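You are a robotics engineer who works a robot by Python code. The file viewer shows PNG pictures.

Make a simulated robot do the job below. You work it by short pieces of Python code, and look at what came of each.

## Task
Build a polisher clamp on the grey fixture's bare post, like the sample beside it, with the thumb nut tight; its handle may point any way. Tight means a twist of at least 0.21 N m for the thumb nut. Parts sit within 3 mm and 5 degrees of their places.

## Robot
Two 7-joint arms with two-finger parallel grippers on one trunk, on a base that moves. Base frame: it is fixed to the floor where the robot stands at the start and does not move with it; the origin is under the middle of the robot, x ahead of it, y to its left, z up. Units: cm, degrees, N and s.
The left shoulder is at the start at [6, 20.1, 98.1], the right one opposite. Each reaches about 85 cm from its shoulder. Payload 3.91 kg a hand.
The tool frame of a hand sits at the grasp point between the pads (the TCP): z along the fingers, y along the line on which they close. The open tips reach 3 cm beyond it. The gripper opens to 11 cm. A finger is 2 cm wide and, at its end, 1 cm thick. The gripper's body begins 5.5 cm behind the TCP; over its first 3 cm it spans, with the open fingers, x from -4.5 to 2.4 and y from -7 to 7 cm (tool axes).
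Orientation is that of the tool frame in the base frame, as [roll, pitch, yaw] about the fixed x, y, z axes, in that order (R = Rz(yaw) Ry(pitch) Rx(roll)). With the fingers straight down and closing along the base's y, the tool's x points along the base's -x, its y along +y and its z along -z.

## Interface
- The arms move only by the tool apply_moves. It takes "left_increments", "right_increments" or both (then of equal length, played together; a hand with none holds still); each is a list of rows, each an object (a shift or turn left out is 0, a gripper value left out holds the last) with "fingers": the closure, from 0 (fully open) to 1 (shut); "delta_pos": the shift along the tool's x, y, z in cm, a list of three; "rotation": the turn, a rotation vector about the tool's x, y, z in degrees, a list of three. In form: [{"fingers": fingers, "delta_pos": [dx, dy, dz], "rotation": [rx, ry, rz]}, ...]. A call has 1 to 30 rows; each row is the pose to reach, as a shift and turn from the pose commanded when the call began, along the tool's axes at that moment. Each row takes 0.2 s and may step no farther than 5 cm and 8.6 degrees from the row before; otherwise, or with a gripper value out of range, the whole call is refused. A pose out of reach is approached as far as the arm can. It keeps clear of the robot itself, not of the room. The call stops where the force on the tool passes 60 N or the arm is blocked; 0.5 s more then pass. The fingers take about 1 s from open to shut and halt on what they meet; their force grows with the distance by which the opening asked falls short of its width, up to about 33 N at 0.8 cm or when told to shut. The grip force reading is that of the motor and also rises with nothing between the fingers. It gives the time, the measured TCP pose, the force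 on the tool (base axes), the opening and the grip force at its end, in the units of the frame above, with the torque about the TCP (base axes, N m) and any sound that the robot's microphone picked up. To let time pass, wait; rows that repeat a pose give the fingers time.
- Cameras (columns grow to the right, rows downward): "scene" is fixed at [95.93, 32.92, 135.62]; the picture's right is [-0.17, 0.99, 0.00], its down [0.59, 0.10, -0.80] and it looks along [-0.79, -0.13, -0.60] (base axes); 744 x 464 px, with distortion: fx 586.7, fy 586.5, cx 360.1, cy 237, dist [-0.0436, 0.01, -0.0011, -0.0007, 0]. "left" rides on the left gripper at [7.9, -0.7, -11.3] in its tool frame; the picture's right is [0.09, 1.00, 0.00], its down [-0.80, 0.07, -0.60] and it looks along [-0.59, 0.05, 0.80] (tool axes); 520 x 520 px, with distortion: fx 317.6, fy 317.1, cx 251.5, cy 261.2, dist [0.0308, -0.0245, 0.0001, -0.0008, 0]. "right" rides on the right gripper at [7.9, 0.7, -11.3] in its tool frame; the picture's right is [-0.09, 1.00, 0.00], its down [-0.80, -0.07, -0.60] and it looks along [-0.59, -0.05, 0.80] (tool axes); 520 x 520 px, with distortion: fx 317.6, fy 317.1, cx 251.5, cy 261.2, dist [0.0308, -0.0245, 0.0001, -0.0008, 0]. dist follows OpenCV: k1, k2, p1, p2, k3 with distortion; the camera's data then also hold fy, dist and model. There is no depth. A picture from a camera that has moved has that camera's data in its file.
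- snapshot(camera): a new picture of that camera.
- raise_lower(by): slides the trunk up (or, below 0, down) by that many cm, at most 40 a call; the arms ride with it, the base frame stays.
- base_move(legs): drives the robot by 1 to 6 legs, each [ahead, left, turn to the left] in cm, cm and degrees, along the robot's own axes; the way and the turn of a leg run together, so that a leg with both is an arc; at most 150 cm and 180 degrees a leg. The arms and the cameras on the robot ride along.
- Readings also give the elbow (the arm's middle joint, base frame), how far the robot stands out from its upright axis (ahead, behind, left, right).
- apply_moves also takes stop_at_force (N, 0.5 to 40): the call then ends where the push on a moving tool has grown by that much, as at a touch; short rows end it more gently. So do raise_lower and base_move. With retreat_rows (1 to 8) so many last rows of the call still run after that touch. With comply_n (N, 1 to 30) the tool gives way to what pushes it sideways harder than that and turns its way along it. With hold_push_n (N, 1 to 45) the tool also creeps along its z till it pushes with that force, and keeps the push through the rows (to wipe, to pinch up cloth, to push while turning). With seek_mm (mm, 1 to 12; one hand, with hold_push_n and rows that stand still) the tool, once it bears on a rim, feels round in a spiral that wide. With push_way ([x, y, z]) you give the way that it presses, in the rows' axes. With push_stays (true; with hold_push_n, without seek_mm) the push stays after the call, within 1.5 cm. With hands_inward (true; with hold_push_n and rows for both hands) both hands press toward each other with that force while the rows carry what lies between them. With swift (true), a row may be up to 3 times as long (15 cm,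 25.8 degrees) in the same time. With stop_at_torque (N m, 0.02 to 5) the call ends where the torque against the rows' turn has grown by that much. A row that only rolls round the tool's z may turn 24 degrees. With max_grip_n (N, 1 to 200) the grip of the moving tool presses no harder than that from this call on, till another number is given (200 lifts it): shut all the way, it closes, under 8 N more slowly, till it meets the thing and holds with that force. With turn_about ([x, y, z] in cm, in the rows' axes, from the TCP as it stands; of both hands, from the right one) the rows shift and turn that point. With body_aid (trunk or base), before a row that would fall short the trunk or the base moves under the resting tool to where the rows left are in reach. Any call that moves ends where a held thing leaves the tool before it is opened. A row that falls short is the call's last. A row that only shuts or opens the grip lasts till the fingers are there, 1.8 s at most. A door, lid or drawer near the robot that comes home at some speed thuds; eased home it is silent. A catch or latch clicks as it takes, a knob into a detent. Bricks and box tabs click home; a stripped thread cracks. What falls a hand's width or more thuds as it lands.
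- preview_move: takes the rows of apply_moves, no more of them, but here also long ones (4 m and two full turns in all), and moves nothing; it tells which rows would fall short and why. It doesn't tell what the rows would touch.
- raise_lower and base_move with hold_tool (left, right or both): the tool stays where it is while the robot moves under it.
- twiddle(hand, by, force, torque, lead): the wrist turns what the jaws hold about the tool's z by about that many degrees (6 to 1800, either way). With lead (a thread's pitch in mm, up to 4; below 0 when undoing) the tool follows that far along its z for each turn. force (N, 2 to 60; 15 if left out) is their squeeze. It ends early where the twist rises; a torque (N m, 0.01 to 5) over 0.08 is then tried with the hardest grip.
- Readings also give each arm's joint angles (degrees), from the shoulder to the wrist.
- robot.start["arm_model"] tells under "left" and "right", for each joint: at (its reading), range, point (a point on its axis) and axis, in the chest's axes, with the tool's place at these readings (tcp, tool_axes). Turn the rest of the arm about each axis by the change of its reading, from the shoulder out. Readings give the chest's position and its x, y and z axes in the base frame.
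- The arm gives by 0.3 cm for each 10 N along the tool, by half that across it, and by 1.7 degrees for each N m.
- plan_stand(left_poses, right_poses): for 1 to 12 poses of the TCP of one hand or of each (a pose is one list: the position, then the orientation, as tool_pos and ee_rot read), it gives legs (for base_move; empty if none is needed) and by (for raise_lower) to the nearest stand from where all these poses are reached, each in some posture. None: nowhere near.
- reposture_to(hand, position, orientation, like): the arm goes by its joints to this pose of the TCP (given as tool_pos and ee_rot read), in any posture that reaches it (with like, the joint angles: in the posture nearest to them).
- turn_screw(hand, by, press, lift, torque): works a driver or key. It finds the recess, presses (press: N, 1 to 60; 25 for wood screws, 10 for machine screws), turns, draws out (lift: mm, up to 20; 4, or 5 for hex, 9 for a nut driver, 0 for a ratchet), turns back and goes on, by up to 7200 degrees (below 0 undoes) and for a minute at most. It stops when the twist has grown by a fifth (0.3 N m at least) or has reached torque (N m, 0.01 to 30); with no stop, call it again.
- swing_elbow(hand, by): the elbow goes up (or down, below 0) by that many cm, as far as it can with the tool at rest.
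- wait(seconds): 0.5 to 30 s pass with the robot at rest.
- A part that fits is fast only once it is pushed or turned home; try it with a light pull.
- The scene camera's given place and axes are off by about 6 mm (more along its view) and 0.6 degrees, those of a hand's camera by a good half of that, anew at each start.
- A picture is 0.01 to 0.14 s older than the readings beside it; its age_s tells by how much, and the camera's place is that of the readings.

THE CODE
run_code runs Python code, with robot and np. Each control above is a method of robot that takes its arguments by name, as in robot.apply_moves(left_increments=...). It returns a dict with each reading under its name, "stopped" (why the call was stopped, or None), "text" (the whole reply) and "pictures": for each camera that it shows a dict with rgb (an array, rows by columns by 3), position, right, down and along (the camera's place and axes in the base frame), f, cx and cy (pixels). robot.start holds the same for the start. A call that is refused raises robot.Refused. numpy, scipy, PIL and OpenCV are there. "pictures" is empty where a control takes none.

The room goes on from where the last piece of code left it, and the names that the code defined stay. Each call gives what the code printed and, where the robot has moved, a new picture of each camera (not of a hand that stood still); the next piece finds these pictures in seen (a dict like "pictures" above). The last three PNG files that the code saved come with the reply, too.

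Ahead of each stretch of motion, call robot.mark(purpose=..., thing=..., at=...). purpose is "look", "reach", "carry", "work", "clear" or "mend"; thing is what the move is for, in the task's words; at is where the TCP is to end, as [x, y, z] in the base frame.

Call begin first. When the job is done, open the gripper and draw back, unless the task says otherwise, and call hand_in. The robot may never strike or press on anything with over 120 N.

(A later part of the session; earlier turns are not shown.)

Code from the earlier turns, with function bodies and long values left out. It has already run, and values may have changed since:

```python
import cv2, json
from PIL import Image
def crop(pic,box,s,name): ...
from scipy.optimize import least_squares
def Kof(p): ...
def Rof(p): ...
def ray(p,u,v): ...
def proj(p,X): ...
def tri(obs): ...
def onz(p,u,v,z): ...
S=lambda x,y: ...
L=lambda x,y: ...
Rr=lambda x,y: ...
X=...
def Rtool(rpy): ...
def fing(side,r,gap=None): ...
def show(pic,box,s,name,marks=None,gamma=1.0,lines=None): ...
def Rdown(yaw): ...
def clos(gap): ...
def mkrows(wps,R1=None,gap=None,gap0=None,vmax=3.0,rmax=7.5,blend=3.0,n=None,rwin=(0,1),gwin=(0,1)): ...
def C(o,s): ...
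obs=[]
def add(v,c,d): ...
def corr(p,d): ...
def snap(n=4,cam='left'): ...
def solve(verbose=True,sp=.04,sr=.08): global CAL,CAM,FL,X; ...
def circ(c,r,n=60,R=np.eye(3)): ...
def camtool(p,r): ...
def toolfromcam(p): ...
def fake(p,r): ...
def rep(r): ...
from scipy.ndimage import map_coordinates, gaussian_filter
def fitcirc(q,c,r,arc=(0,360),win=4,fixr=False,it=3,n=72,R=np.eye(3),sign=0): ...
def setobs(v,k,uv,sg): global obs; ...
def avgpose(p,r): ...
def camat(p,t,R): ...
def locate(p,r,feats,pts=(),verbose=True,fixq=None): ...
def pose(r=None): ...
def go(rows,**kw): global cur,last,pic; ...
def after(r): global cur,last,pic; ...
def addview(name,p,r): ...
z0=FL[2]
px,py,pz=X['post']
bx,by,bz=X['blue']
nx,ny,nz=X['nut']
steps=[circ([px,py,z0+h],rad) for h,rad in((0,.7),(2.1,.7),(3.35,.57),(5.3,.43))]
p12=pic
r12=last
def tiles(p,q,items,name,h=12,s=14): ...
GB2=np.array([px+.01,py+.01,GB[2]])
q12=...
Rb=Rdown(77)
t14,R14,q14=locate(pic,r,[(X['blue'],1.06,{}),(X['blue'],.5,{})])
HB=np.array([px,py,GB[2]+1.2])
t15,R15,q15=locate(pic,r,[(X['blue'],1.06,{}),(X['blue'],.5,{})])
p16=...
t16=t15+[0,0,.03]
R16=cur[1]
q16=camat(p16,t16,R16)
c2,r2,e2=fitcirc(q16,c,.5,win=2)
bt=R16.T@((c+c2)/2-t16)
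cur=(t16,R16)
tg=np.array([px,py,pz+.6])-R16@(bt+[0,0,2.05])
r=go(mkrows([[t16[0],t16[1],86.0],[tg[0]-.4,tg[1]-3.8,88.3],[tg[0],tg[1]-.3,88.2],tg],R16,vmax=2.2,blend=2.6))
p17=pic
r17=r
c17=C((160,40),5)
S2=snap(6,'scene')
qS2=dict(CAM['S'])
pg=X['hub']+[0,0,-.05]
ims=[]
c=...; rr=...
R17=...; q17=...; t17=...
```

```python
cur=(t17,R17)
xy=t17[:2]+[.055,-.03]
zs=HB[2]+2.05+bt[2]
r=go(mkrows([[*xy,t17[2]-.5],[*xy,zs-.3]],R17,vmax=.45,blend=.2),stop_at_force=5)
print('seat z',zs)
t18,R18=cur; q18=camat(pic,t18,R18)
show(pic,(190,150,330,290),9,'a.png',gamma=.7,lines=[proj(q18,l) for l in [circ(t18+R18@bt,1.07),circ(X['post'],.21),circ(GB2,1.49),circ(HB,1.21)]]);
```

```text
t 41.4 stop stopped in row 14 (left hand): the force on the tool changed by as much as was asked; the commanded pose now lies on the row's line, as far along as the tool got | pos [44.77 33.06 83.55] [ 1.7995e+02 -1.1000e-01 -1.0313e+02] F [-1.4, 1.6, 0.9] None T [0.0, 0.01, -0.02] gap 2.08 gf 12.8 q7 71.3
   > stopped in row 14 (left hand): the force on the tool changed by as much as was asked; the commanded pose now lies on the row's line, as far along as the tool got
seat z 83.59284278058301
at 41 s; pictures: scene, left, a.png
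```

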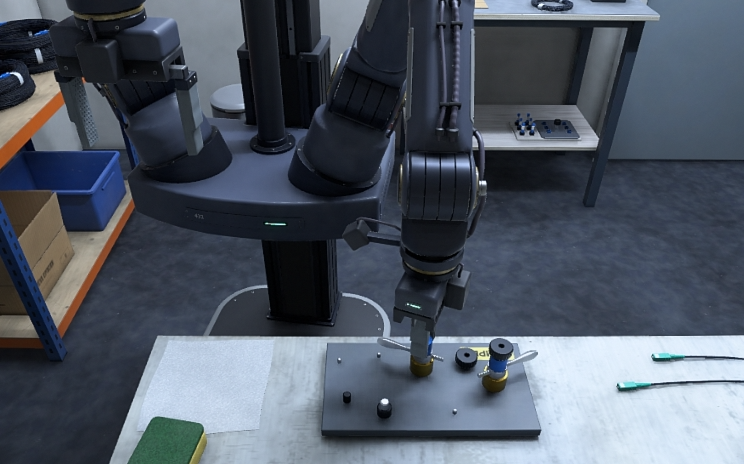

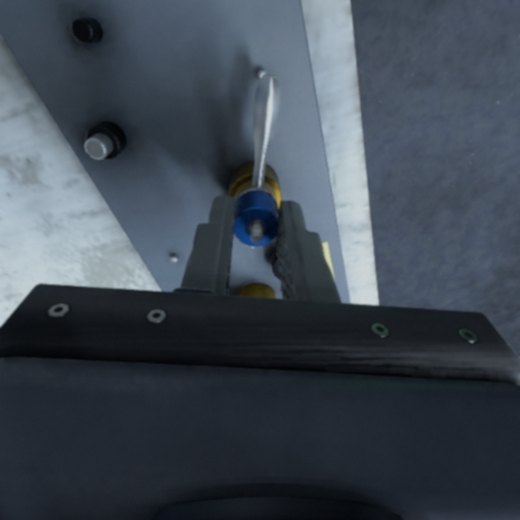

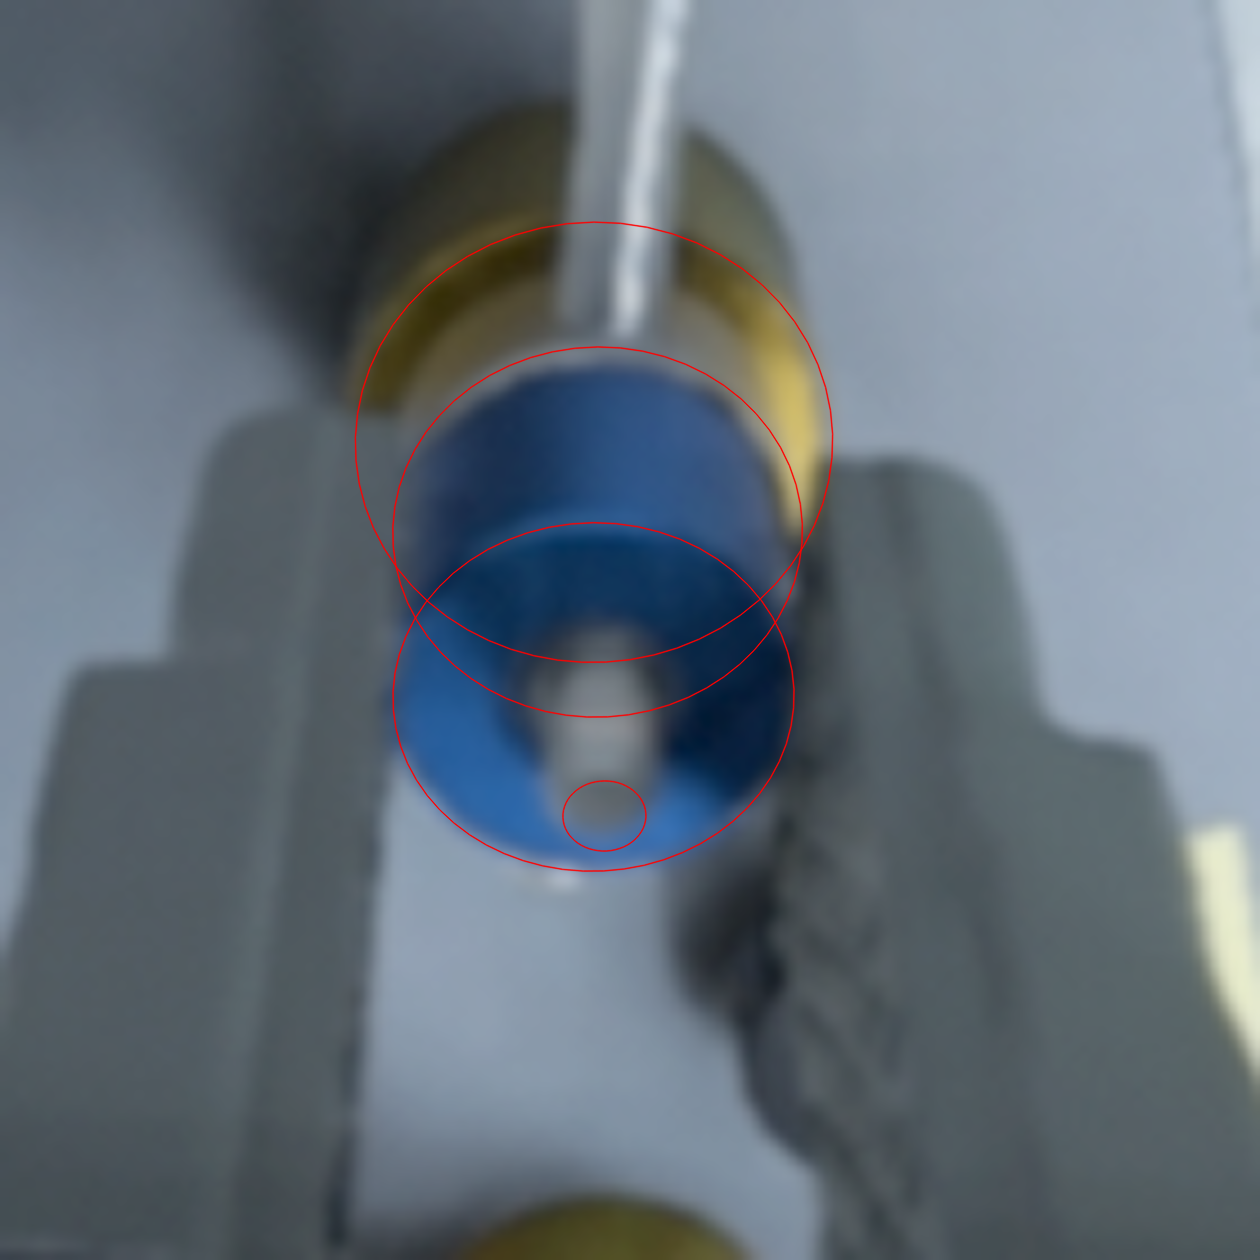

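```python
robot.mark(purpose='clear',thing='blue spacer',at=[float(t18[0]),float(t18[1]),86.6])
r=go([{'fingers':clos(3.9)}])
robot.mark(purpose='reach',thing='thumb nut',at=[float(nx),float(ny),79.9])
Rn=Rdown(78)
c0=cur[0]
r=go(mkrows([[c0[0],c0[1],86.9],[nx,ny,86.9],[nx,ny,82.4]],Rn,vmax=2.0,blend=1.5))
t19,R19,q19=locate(pic,r,[(X['nut'],1.3,{}),(X['nut'],.335,{'win':3})]); p19=pic; r19=r
BB=HB+[0,0,2.05]
show(pic,(130,40,370,310),5,'a.png',gamma=.7,lines=[proj(q19,l) for l in [circ(X['nut'],1.3),circ(BB,1.07),circ(X['post'],.21),circ(X['lab_nR'],.05),circ(X['lab_nL'],.05)]]);
```

```text
t 41.9 stop None | pos [44.83 32.9  83.64] [ 179.88   -0.19 -103.21] F [0.4, -0.4, 0.6] [-0.45, 0.65, 0.07] T [0.01, -0.02, -0.04] gap 3.87 gf 0.0 q7 71.4
t 44.3 stop None | pos [42.87 39.03 82.28] [-179.97    0.31 -102.14] F [-0.2, 0.0, 0.3] None T [-0.03, 0.01, 0.02] gap 3.87 gf 0.2 q7 62.3
  rim [42.95 38.77 77.89] 1.378 0.08
  rim [42.95 38.77 77.89] 0.354 0.08
  tool [42.924 39.061 82.298] [-179.96    0.31 -102.14] corr [ 0.06  0.03  0.02  0.   -0.01  0.  ] res [ 0.6  1.6 -0.7 -1.2]
at 44 s; pictures: scene, left, a.png
```

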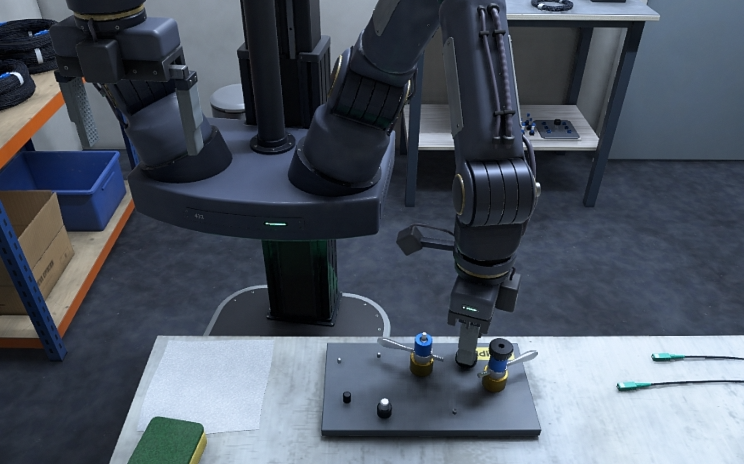

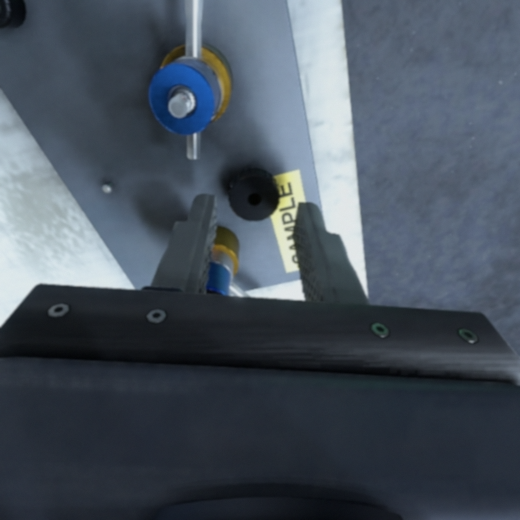

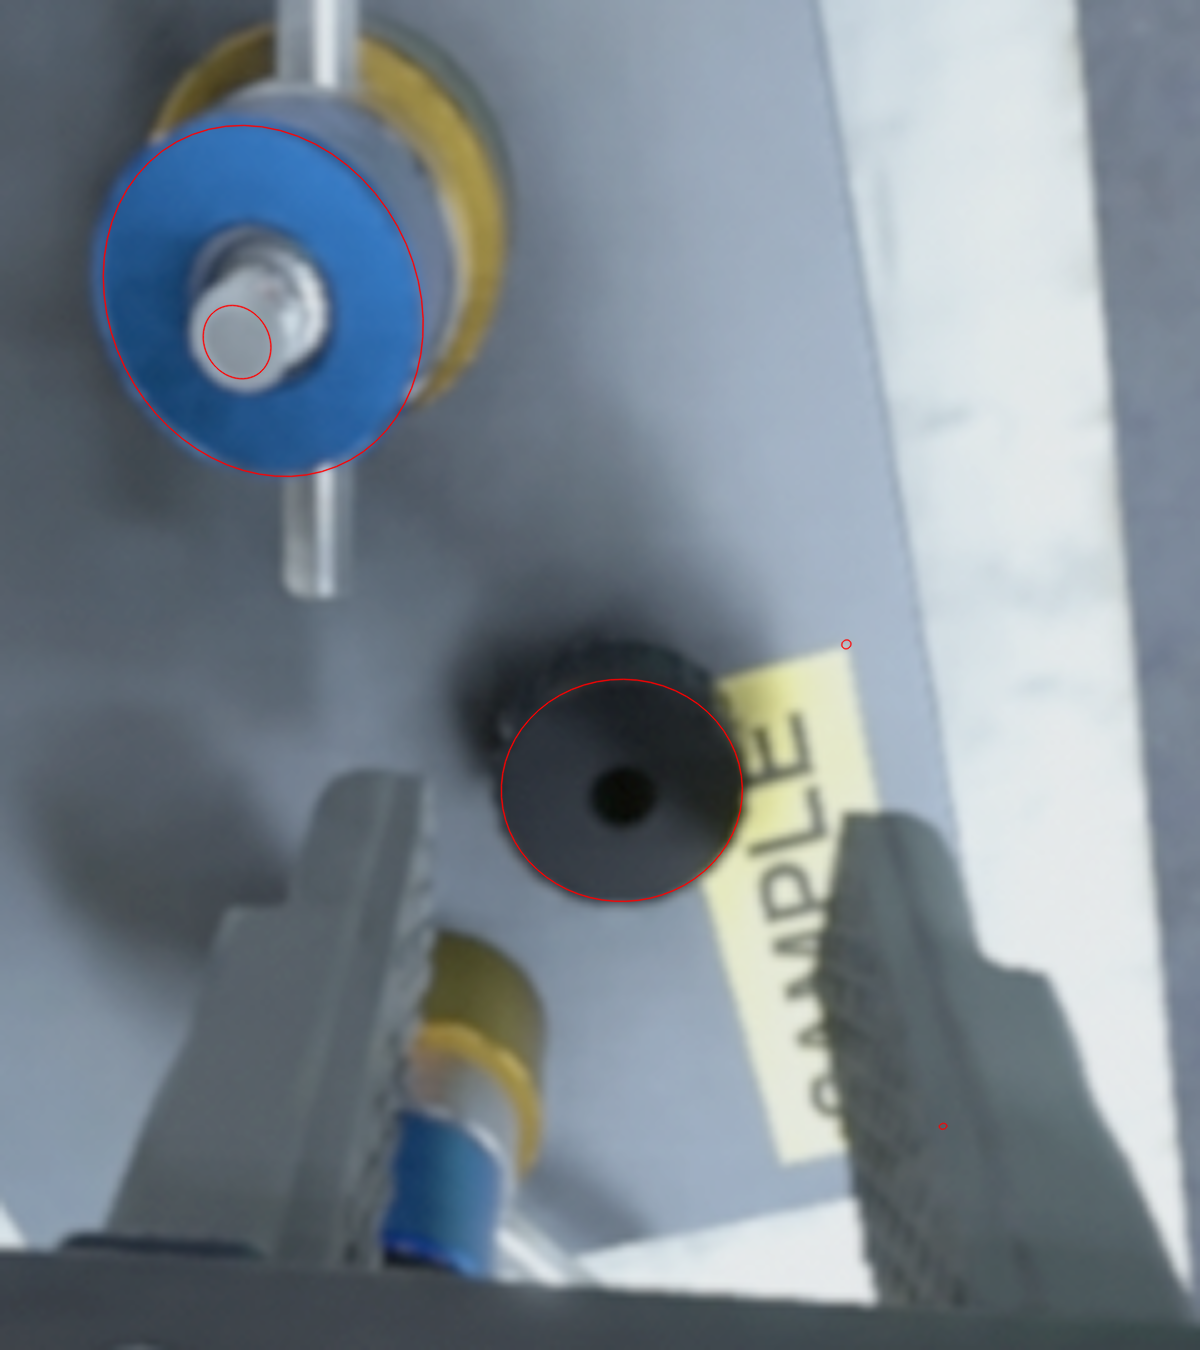

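```python
addview('L19',p19,r19); c19=C((130,40),5)
add('L19',c19,dict(post=(238,343,.35),lab_nR=(848,644,.4),lab_fL=(781,1166,.4)))
c,rr,e=fitcirc(q19,X['nut'],.345,win=2); setobs('L19','nut',proj(q19,c)[0],.25)
solve(sp=.06,sr=.1,verbose=False)
for k in('post','nut','gold','lab_nR','lab_fL','lab_nL','pin2','snut','c_nearL'): print(k,np.round(X[k],2))
print(CAL['left'],FL)
dz=FL[2]-z0; z0=FL[2]; px,py,pz=X['post']; nx,ny,nz=X['nut']
t19,R19,q19=locate(p19,r19,[],[(X[k],uv,sg) for v,k,uv,sg in obs if v=='L19'])
c,rr,e=fitcirc(q19,BB+[0,0,dz],1.07,win=4); print('blue top',c,rr,e); BB=c
print('nut in tool',R19.T@(X['nut']-t19))
cur=(t19,R19)
xy=t19[:2]+.88*(X['nut'][:2]-t19[:2])
r=go(mkrows([[*xy,t19[2]-.8],[*xy,nz+2.0]],Rn,vmax=.8,blend=.4),stop_at_force=6)
t20,R20,q20=locate(pic,r,[(X['nut'],.345,{'win':3}),(BB,rr,{})])
print('nut in tool',R20.T@(X['nut']-t20))
show(pic,(130,70,370,310),5,'a.png',gamma=.6,lines=[proj(q20,l) for l in [circ(X['nut'],1.3),circ(X['nut'],.345),circ(BB,1.07),circ(X['post'],.21),circ(X['lab_nR'],.05)]]);
```

```text
post [44.72 33.09 82.76]
nut [42.94 38.76 77.89]
gold [48.69 35.16 78.52]
lab_nR [40.31 37.96 76.38]
lab_fL [41.47 45.31 76.37]
lab_nL [39.23 44.91 76.36]
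pin2 [51.08 37.59 76.92]
snut [45.78 42.33 83.19]
c_nearL [38.28 45.63 76.33]
[-0.18967402  0.22048898  0.00100746 -0.11692374  0.00444107  0.15293773] [ 3.01620197  0.97052124 76.35507388  0.12502472]
  tool [42.919 39.042 82.266] [-179.97    0.3  -102.12] corr [ 0.05  0.01 -0.02 -0.    0.    0.02] res [-0.   0.  -0.1  0.4  0.3 -0.3 -0.1 -0.1]
blue top [44.75828765 33.06612738 81.77489538] 1.0963732485613191 0.1768226786044653
nut in tool [ 0.2967561  -0.07813829  4.37297055]
t 45.9 stop None | pos [43.01 38.66 79.96] [-1.7995e+02 -8.0000e-02 -1.0191e+02] F [0.1, -0.4, 0.1] None T [0.03, 0.04, 0.01] gap 3.87 gf 0.1 q7 62.5
  rim [42.94 38.76 77.89] 0.353 0.09
  rim [44.76 33.07 81.77] 1.1 0.1
  tool [42.977 38.659 79.926] [-1.7996e+02 -1.3000e-01 -1.0187e+02] corr [-0.04  0.   -0.03 -0.04  0.02  0.05] res [ 0.3 -0.4 -0.1  0.2]
nut in tool [-0.09296983  0.05799742  2.03376872]
at 46 s; pictures: scene, left, a.png
```

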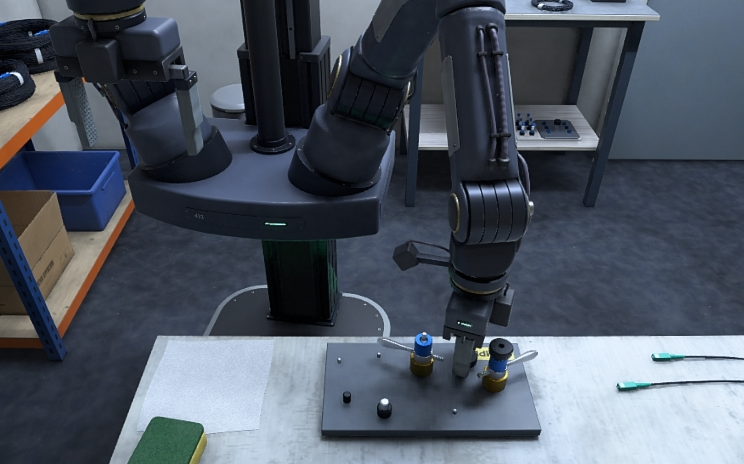

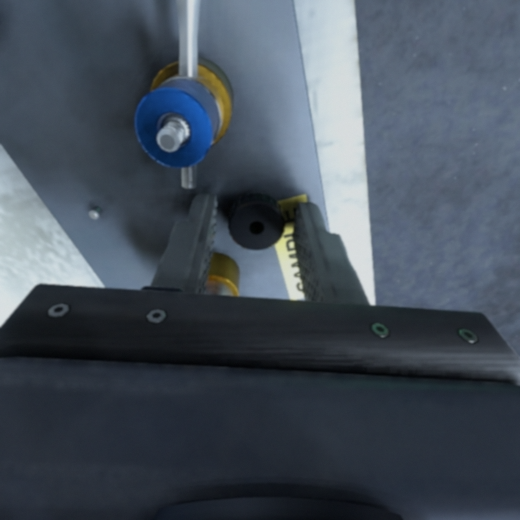

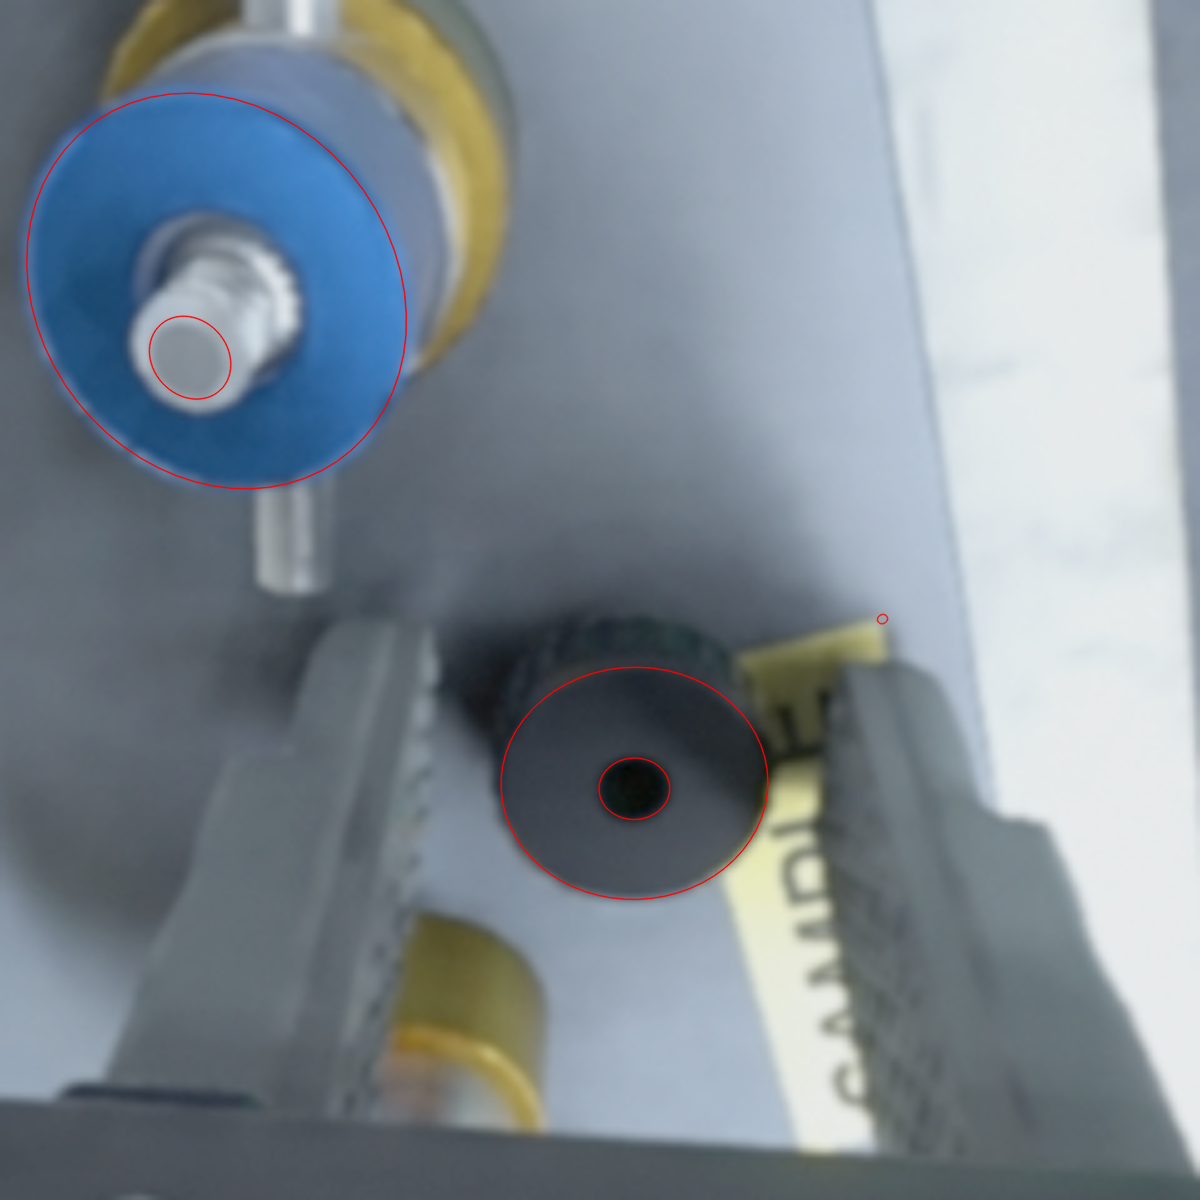

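```python
dp=[-.07,.02,0]
r=go([{'delta_pos':dp,'fingers':clos(3.4)},{'delta_pos':dp,'fingers':clos(3.2)},{'delta_pos':dp,'fingers':1.0}],max_grip_n=18)
t21,R21,q21=locate(pic,r,[(BB,1.1,{}),(X['post'],.21,{'win':2})],[]); p21=pic; r21=r
c,rr,e=fitcirc(q21,X['nut'],.35,win=3); nt=R21.T@(c-t21); print('nut in tool',nt,rr)
show(pic,(130,70,370,310),5,'a.png',gamma=.6,lines=[proj(q21,l) for l in [circ(c,1.3),circ(c,.345),circ(BB,1.1),circ(X['post'],.21),circ(X['lab_nR'],.05)]]);
```

```text
t 47.3 stop None | pos [43.04 38.67 79.92] [ 179.91   -0.27 -101.91] F [-0.5, 0.3, 0.5] [-0.36, -0.03, -0.32] T [0.02, 0.0, -0.01] gap 2.73 gf 11.2 q7 62.2
  rim [44.76 33.07 81.77] 1.095 0.11
  rim [44.72 33.09 82.76] 0.226 0.14
  tool [42.948 38.73  79.881] [ 179.91   -0.23 -101.92] corr [-0.09  0.06 -0.04  0.04 -0.01 -0.01] res [ 0.1  4.2  0.  -1.8]
nut in tool [-1.28152151e-02 -1.87026311e-03  1.98949601e+00] 0.35132109786844323
at 47 s; pictures: scene, left, a.png
```

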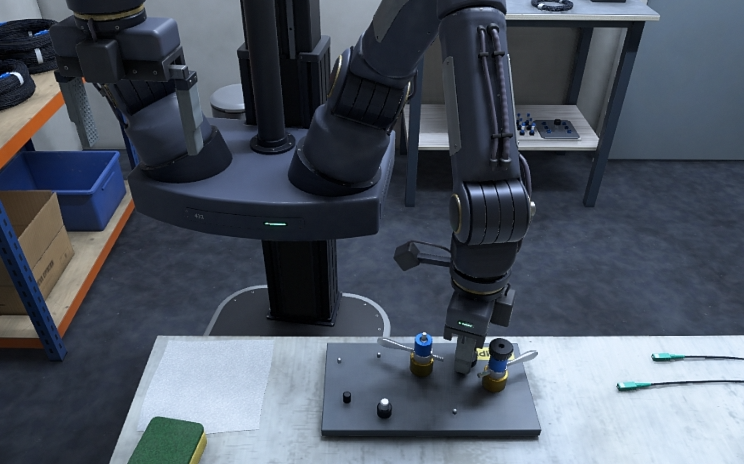

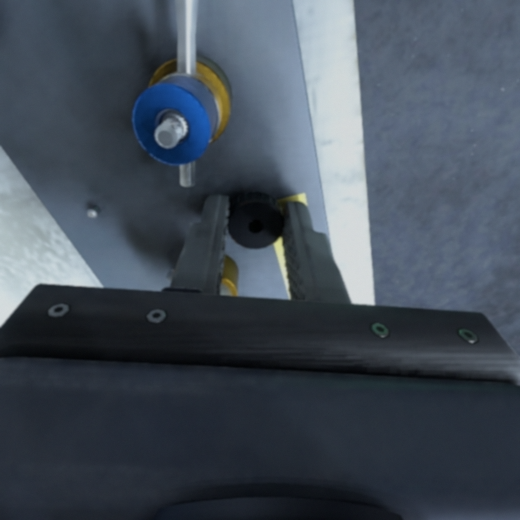

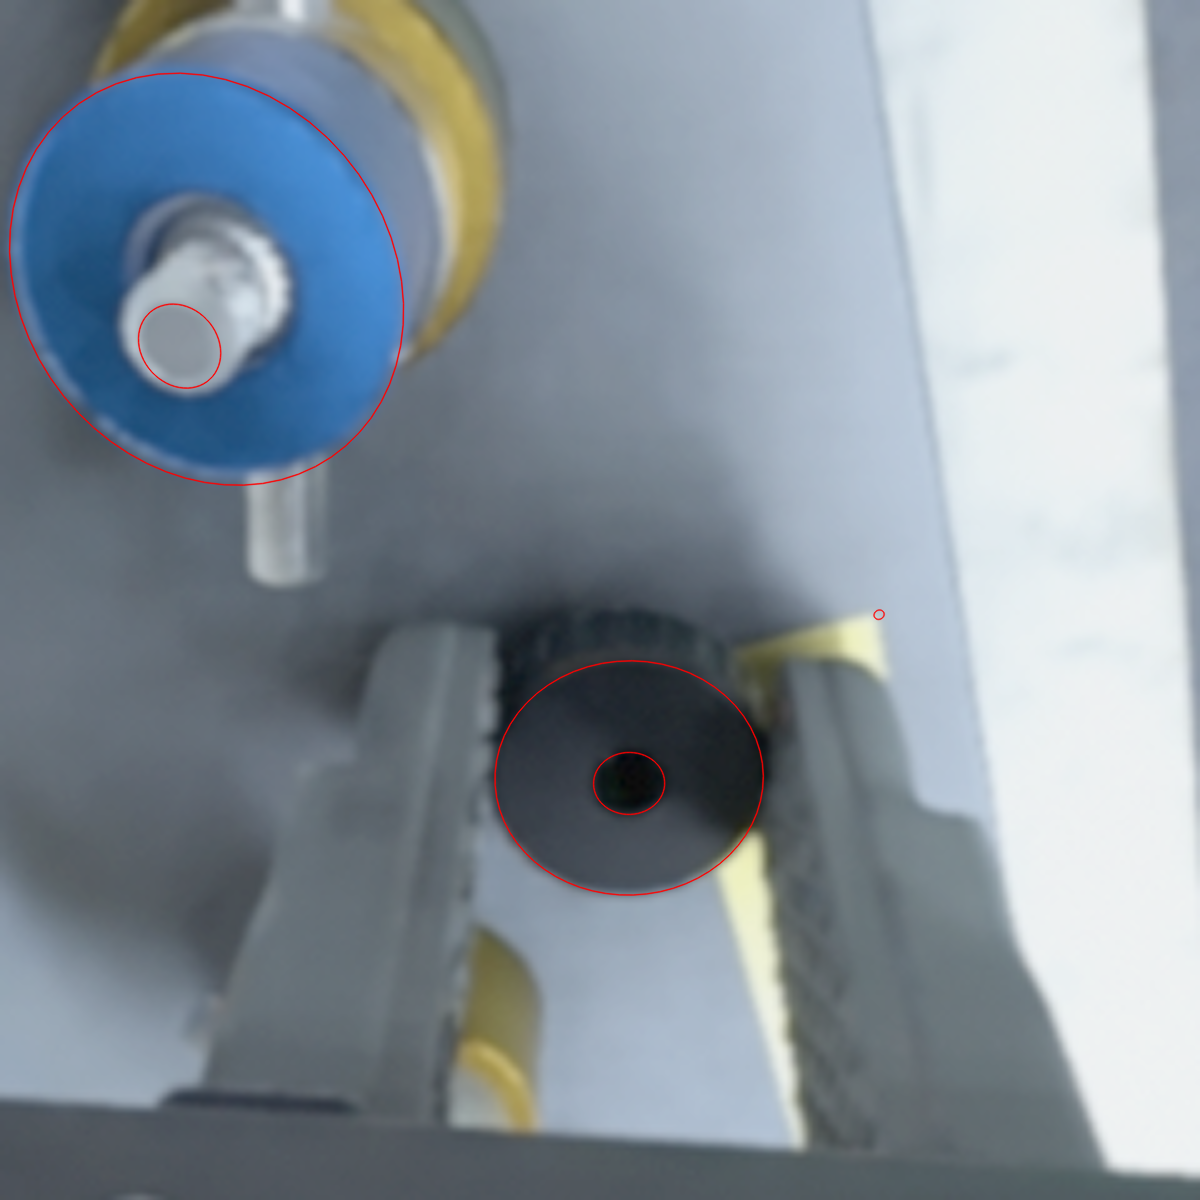

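```python
cur=(t21,R21); nt=np.array([-.015,0,2.0]); nh=nz-z0
Rs=Rdown(160)
tg=np.array([px,py,pz+.5])-Rs@(nt+[0,0,nh]); print(tg,nh)
rows=mkrows([[t21[0],t21[1],87.6],[tg[0],tg[1],87.6],tg],Rs,vmax=2.0,rmax=8.0,blend=1.6,rwin=(.33,.97))
print(len(rows),np.abs(np.diff([r_['rotation'][2] for r_ in rows])).max())
pv=robot.preview_move(left_increments=rows); print(pv['text'])
```

```text
[44.73384761 33.08719211 86.79507268] 1.5364596996805915
24 7.981023327587646
every row is in reach
at 47 s; pictures: scene
```

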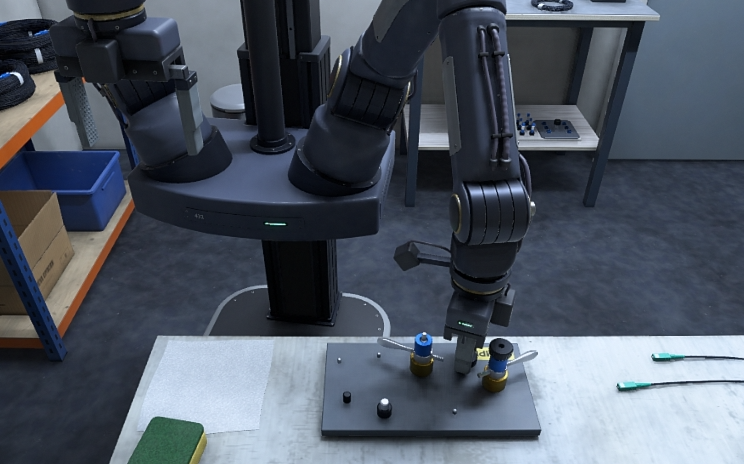

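```python
robot.mark(purpose='carry',thing='thumb nut',at=[float(tg[0]),float(tg[1]),86.1])
r=go(rows); p22=pic; r22=r
q22=camat(pic,*cur); t22,R22=cur
GB2=np.array([px+.01,py+.01,X['gold'][2]]); HB=np.array([px,py,GB2[2]+1.2])
show(pic,(130,40,400,310),5,'a.png',gamma=.7,lines=[proj(q22,l) for l in [circ(t22+R22@nt,1.3),circ(BB,1.09),circ(GB2,1.49),circ([px,py,z0],1.49),circ(X['pin1'],.22),circ(X['pin2'],.22),circ(X['pin3'],.22),circ(X['lab_nR'],.05),circ(X['lab_fL'],.05),circ(X['lab_nL'],.05)]]);
```

```text
t 52.5 stop None | pos [44.72 33.1  86.84] [ 1.7997e+02  3.0000e-02 -1.9790e+01] F [-0.1, -0.1, -0.9] None T [0.0, -0.01, -0.01] gap 2.7 gf 15.7 q7 145.7
at 53 s; pictures: scene, left, a.png
```

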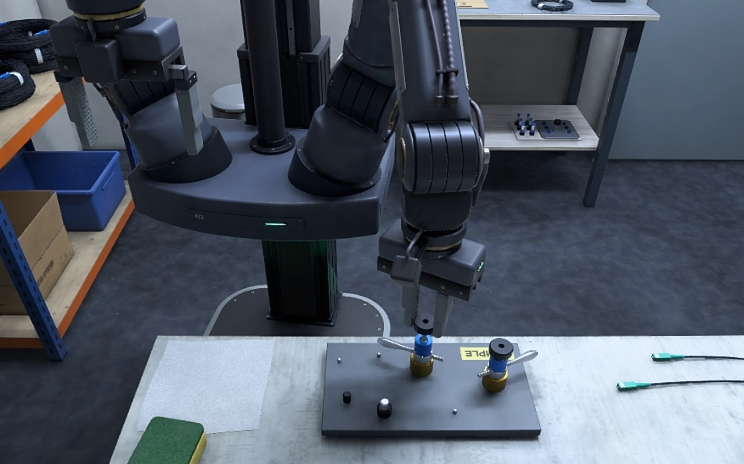

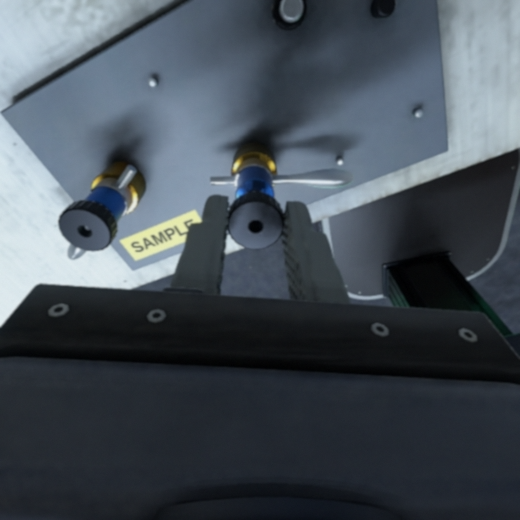

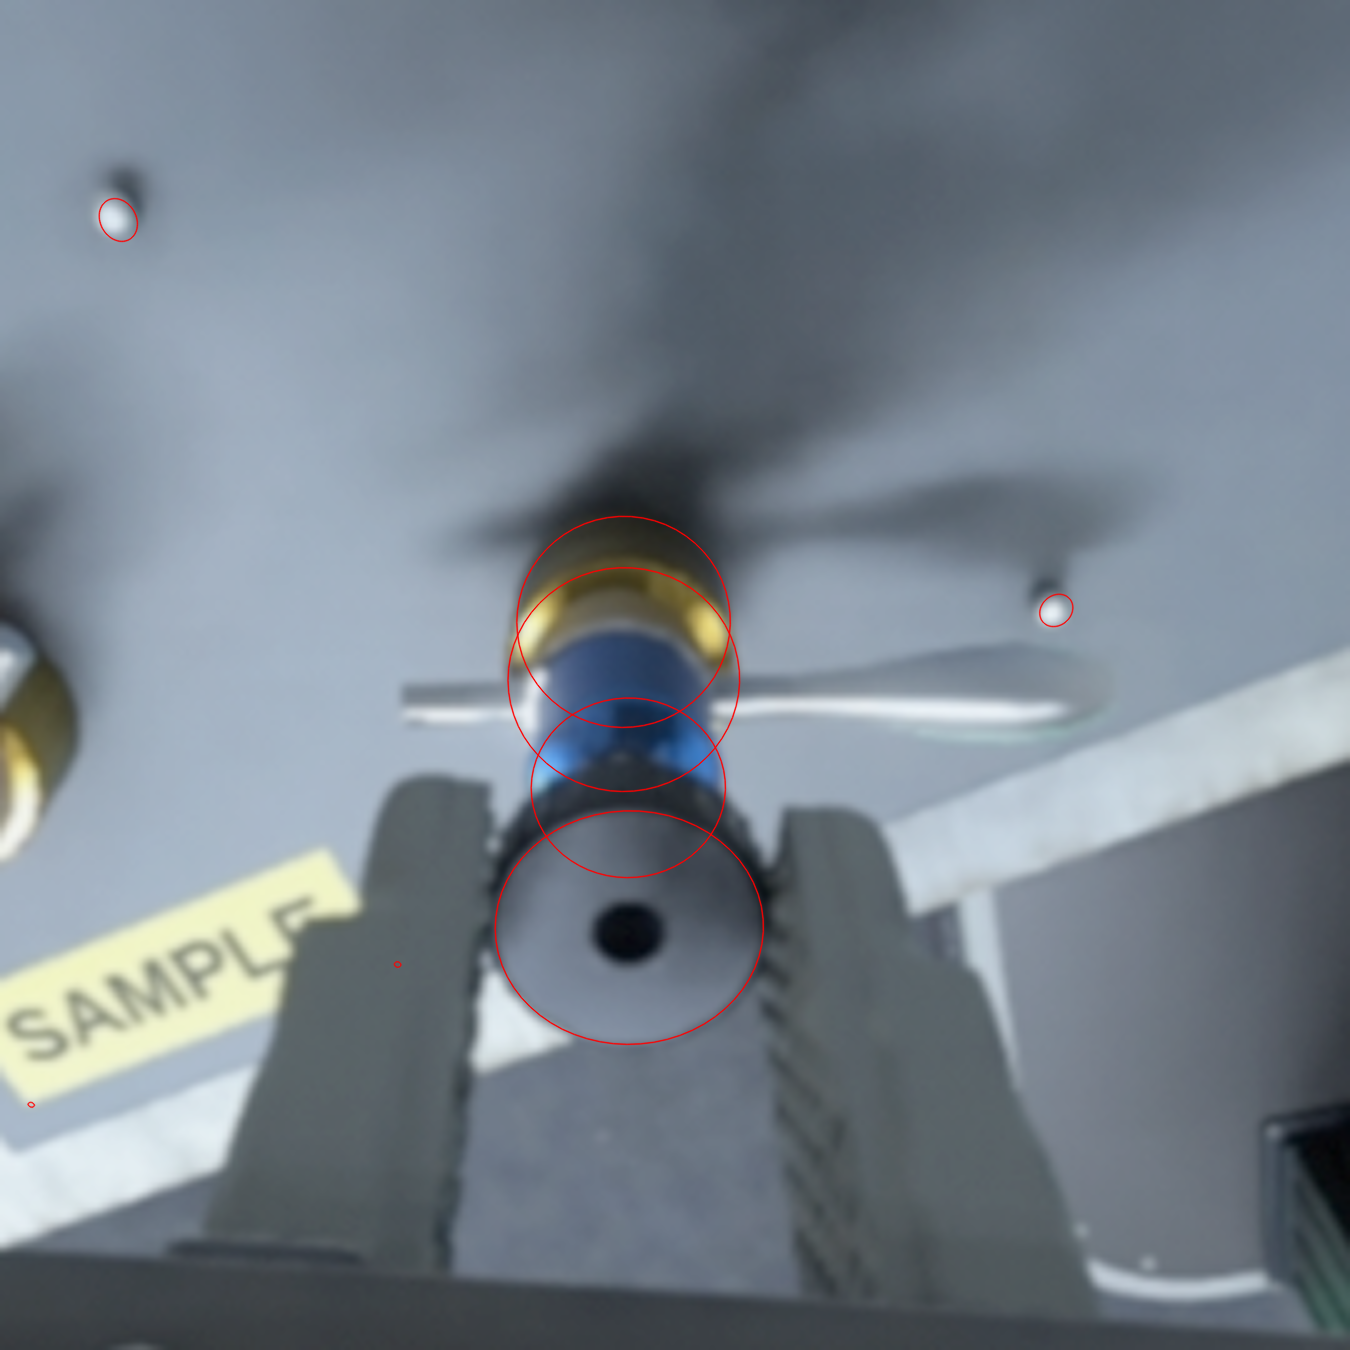

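```python
tiles(p22,q22,[(X['c_nearR'],.03),(X['c_nearL'],.03),(X['lab_fL'],.03),(X['lab_nL'],.03),(X['pin3'],.22),(X['snut'],.34)],'a.png',h=10,s=12)
S3=snap(6,'scene'); qS=CAM['S']
show(S3,(400,300,450,370),16,'b.png',gamma=.7,lines=[proj(qS,l) for l in [circ(t22+R22@nt,1.3),circ(t22+R22@nt,.34),circ(X['post'],.21),circ(BB,1.09)]]);
```

```text
[42.29 20.09 76.32] [448.85 150.37] origin (438, 140)
[38.28 45.63 76.33] [133.42 270.42] origin (123, 260)
[41.47 45.31 76.37] [118.44 240.04] origin (108, 230)
[39.23 44.91 76.36] [135.74 260.45] origin (125, 250)
[45.4  22.38 76.92] [419.32 113.75] origin (409, 103)
[45.78 42.33 83.19] [ 86.76 231.37] origin (76, 221)
at 53 s; pictures: a.png, b.png
```

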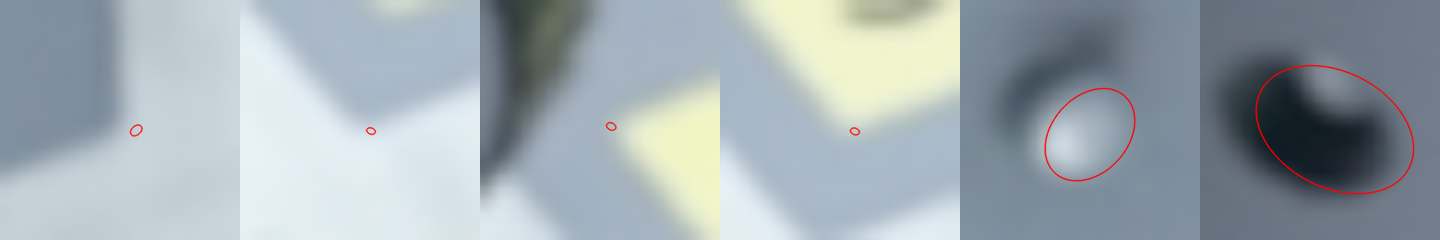

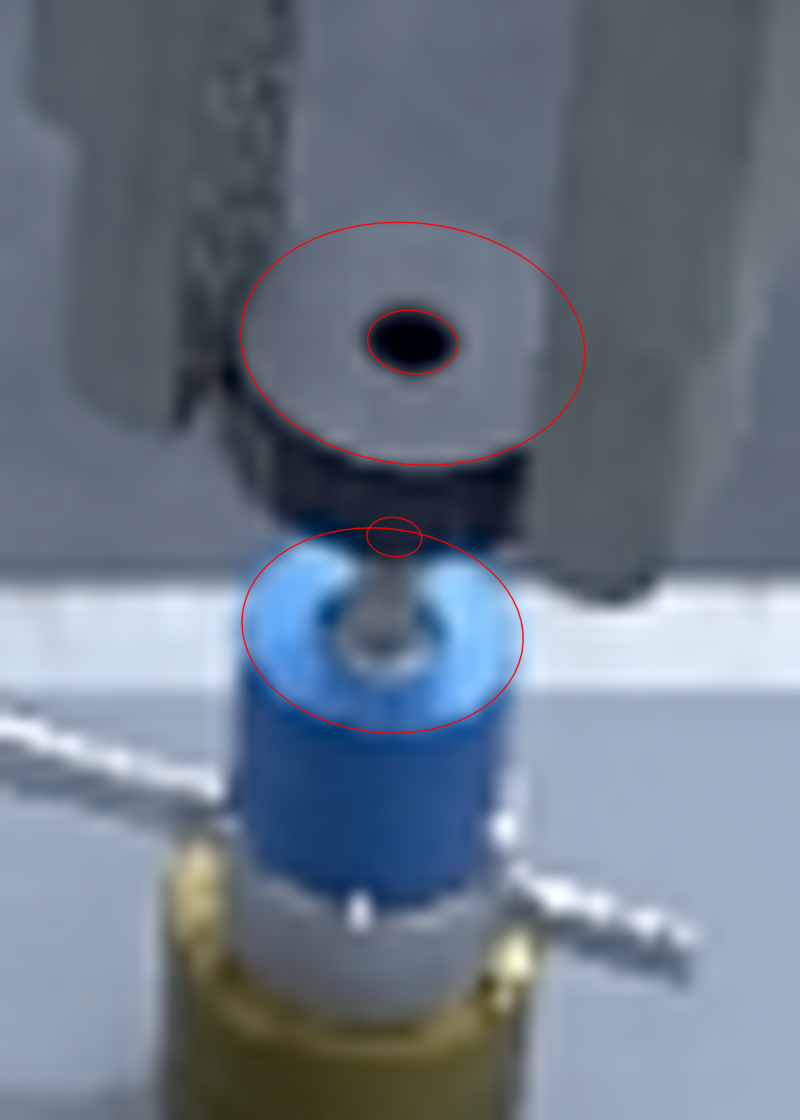

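```python
addview('L22',p22,r22); c22=C((130,40),5)
add('L22',c22,dict(pin1=(1054,611,.7),pin2=(116,218,.7)))
for k,o,xy,sg in(('c_nearR',(438,140),(121,134),.5),('c_nearL',(123,260),(358-240,131),.4),('lab_fL',(108,230),(610-480,121),.4),('lab_nL',(125,250),(850-720,137),.4),('pin3',(409,103),(1076-960,135),.8),('snut',(76,221),(1310-1200,128),.6)):
    setobs('L22',k,C(o,12)(*xy),sg)
solve(sp=.06,sr=.1,verbose=False)
print(CAL['left'],FL,X['post'],X['snut'],X['nut'])
z0=FL[2]; px,py,pz=X['post']
t22,R22,q22=locate(p22,r22,[],[(X[k],uv,sg) for v,k,uv,sg in obs if v=='L22'])
c,rr,e=fitcirc(q22,t22+R22@nt,.35,win=2); nt=R22.T@(c-t22); print('nut in tool',nt)
d=t22+R22@(nt+[0,0,nh])-X['post']; print('nut bottom - post top',np.round(d,3))
```

```text
[-0.19432085  0.23909144  0.02540068 -0.18608838 -0.01614821  0.15781568] [ 3.01416474  0.96838964 76.33060896  0.11920578] [44.72090843 33.1089582  82.74215808] [45.78782478 42.36035471 83.18775776] [42.93780514 38.76869849 77.86727544]
  tool [44.706 33.066 86.838] [ 1.7998e+02  1.0000e-02 -1.9770e+01] corr [-0.01 -0.03 -0.    0.   -0.02  0.03] res [-0.3 -0.1 -0.3  0.2  0.3 -0.1  0.7  0.1 -0.9  0.6 -0.5 -0.9  0.2  0.1
  1.  -0. ]
nut in tool [-0.02093456 -0.00774894  1.99999863]
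nut bottom - post top [-0.033 -0.03   0.559]
at 53 s; pictures: none, as the robot has not moved
```

```python
cur=(t22,R22)
r=go(mkrows([t22+[.02,.02,-1.1]],Rs,vmax=.2),stop_at_force=3)
p23=pic;r23=r
def plate_pts(p,q,ref,refq,keys,h=7):
    # template tracking of map points from a reference picture of like view
    out=[]
    g0=cv2.cvtColor(ref['rgb'],cv2.COLOR_RGB2GRAY).astype(np.float32); g1=cv2.cvtColor(p['rgb'],cv2.COLOR_RGB2GRAY).astype(np.float32)
    for k in keys:
        c=X[k]; e=np.array([[.4,0,0],[0,.4,0],[-.4,0,0],[0,-.4,0]])+c
        u0=proj(refq,e);u1=proj(q,e)
        A=np.linalg.lstsq(np.c_[u1,np.ones(4)],u0,rcond=None)[0]
        c1=proj(q,c)[0]; yy,xx=np.mgrid[-h:h+1,-h:h+1]; G=np.stack([xx.ravel()+c1[0],yy.ravel()+c1[1]],1)
        U=np.c_[G,np.ones(len(G))]@A; T=map_coordinates(g0,[U[:,1],U[:,0]],order=3); T=(T-T.mean())/T.std()
        def f(d):
            I=map_coordinates(g1,[G[:,1]+d[1],G[:,0]+d[0]],order=1); return (I-I.mean())/I.std()-T
        best=min(([a,b] for a in range(-3,4) for b in range(-3,4)),key=lambda d:np.sum(f(d)**2))
        so=least_squares(f,np.array(best)+.01,diff_step=None,x_scale=1); e=np.sqrt(np.mean(so.fun**2))
        if e<.45: out.append((c,c1+so.x,.25+e))
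    return out
K22=['pin1','pin2','pin3','c_nearR','c_nearL','lab_fL','lab_nL','snut']
pp=plate_pts(pic,camat(pic,*cur),p22,q22,K22)
t23,R23,q23=locate(pic,r,[],pp)
c,rr,e=fitcirc(q23,t23+R23@nt,.35,win=2); print('nut in tool',R23.T@(c-t23))
d=t23+R23@(nt+[0,0,nh])-X['post']; print('nut bottom - post top',np.round(d,3))
S3=snap(6,'scene')
show(S3,(400,300,450,370),16,'b.png',gamma=.7,lines=[proj(qS,l) for l in [circ(t23+R23@nt,1.3),circ(t23+R23@nt,.34),circ(BB,1.09)]]);
```

```text
t 54.8 stop None | pos [44.73 33.01 85.87] [-1.7991e+02  1.1000e-01 -1.9860e+01] F [0.8, 0.8, -0.8] None T [0.07, -0.05, 0.0] gap 2.7 gf 16.0 q7 145.3
  tool [44.776 33.031 85.806] [-1.7989e+02  1.0000e-02 -1.9830e+01] corr [ 0.05  0.02 -0.06 -0.01 -0.1   0.03] res [ 0.   0.1 -0.6 -0.4  0.1  0.3 -0.3 -0.1  0.2  0.   0.  -0.3  0.4 -0.2
  0.1  0.3]
nut in tool [-0.02666386 -0.00940214  2.00000283]
nut bottom - post top [ 0.04  -0.057 -0.473]
at 55 s; pictures: scene, left, b.png
```

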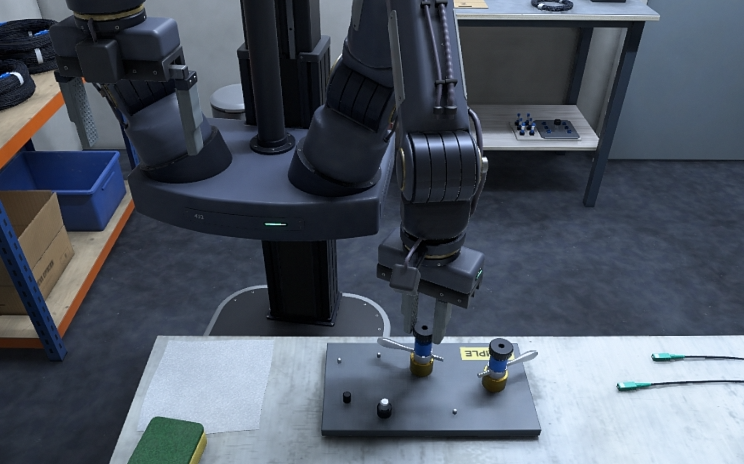

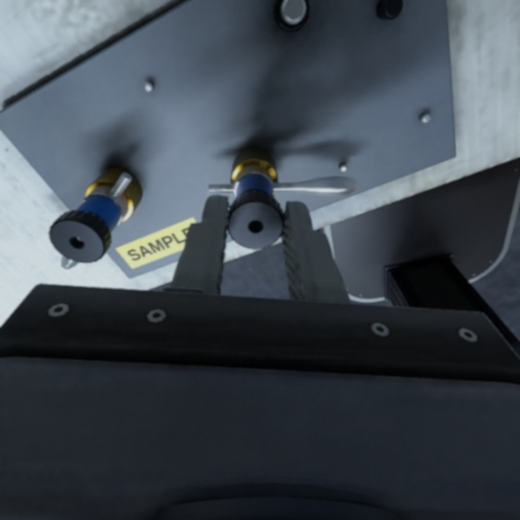

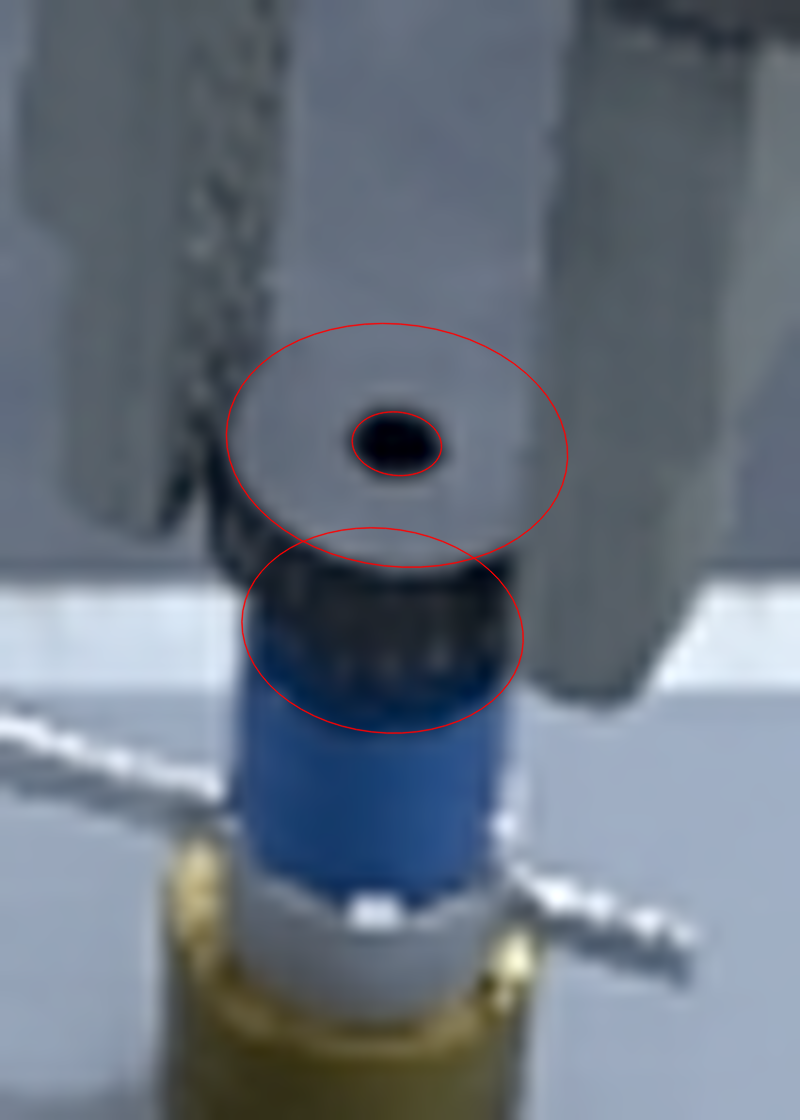

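```python
cur=(t23,R23)
robot.mark(purpose='work',thing='thumb nut',at=[float(px),float(py),85.3])
angs=[0,0,6,18]+list(np.arange(36,289,18.))+[297]
rows=[{'rotation':[0,0,float(a)]} for a in angs]
print(len(rows),robot.preview_move(left_increments=rows)['text'])
r=go(rows,hold_push_n=3,stop_at_torque=0.12)
print(r['text'])
S3=snap(6,'scene'); t24,R24=cur
show(S3,(400,300,450,370),16,'b.png',gamma=.7,lines=[proj(qS,l) for l in [circ(t24+R24@nt,1.3),circ(t24+R24@nt,.34),circ(BB,1.09)]]);
p24=pic; r24=r
c,rr,e=fitcirc(camat(pic,*cur),t24+R24@nt,.35,win=3); print('nut in tool',R24.T@(c-t24),rr)
```

```text
20 every row is in reach
t 59.2 stop None | pos [44.78 33.15 85.8 ] [-179.83   -0.49   42.65] F [0.9, 3.4, 1.6] None T [0.03, -0.07, -0.04] gap 2.7 gf 15.7 q7 -125.3
t: 59.2
left_tool_pos: [44.81, 33.25, 85.84]
left_ee_rot: [-179.8, -0.5, 42.6]
left_force: [0.9, 3.4, 1.6]
left_torque: [0.03, -0.07, -0.04]
left_finger_gap: 2.7
left_gripper_force: 15.7
left_joint angles: [32.0, 27.1, 24.4, 101.0, -38.3, 56.2, -125.3]
left_elbow: [18.96, 38.04, 123.64]
right_tool_pos: [44.42, 1.36, 108.92]
right_ee_rot: [-180.0, -0.1, -180.0]
right_force: [0.3, -0.9, 0.1]
right_torque: [-0.01, 0.0, 0.02]
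right_finger_gap: 11.02
right_gripper_force: 0.1
right_joint angles: [-42.4, 33.7, -6.0, 67.5, -12.6, 91.3, 38.1]
right_elbow: [19.46, -17.66, 128.86]
left joints allow a turn about the tool's z of: [50.0, -360.0]
trunk travel left (down, up): [-42.5, 16.5]
robot x, y, heading: [0.04, 0.22, 0.0]
stands out: [52.5, 28.7, 45.4, 29.8]
chest position: [0.34, 0.16, 98.17]
chest axes: [[1.0, 0.0, -0.0019], [0.0, 1.0, -0.0012], [0.0019, 0.0012, 1.0]]
nut in tool [ 0.02486879 -0.01277342  2.00040407] 0.36832948831555007
at 59 s; pictures: scene, left, b.png
```

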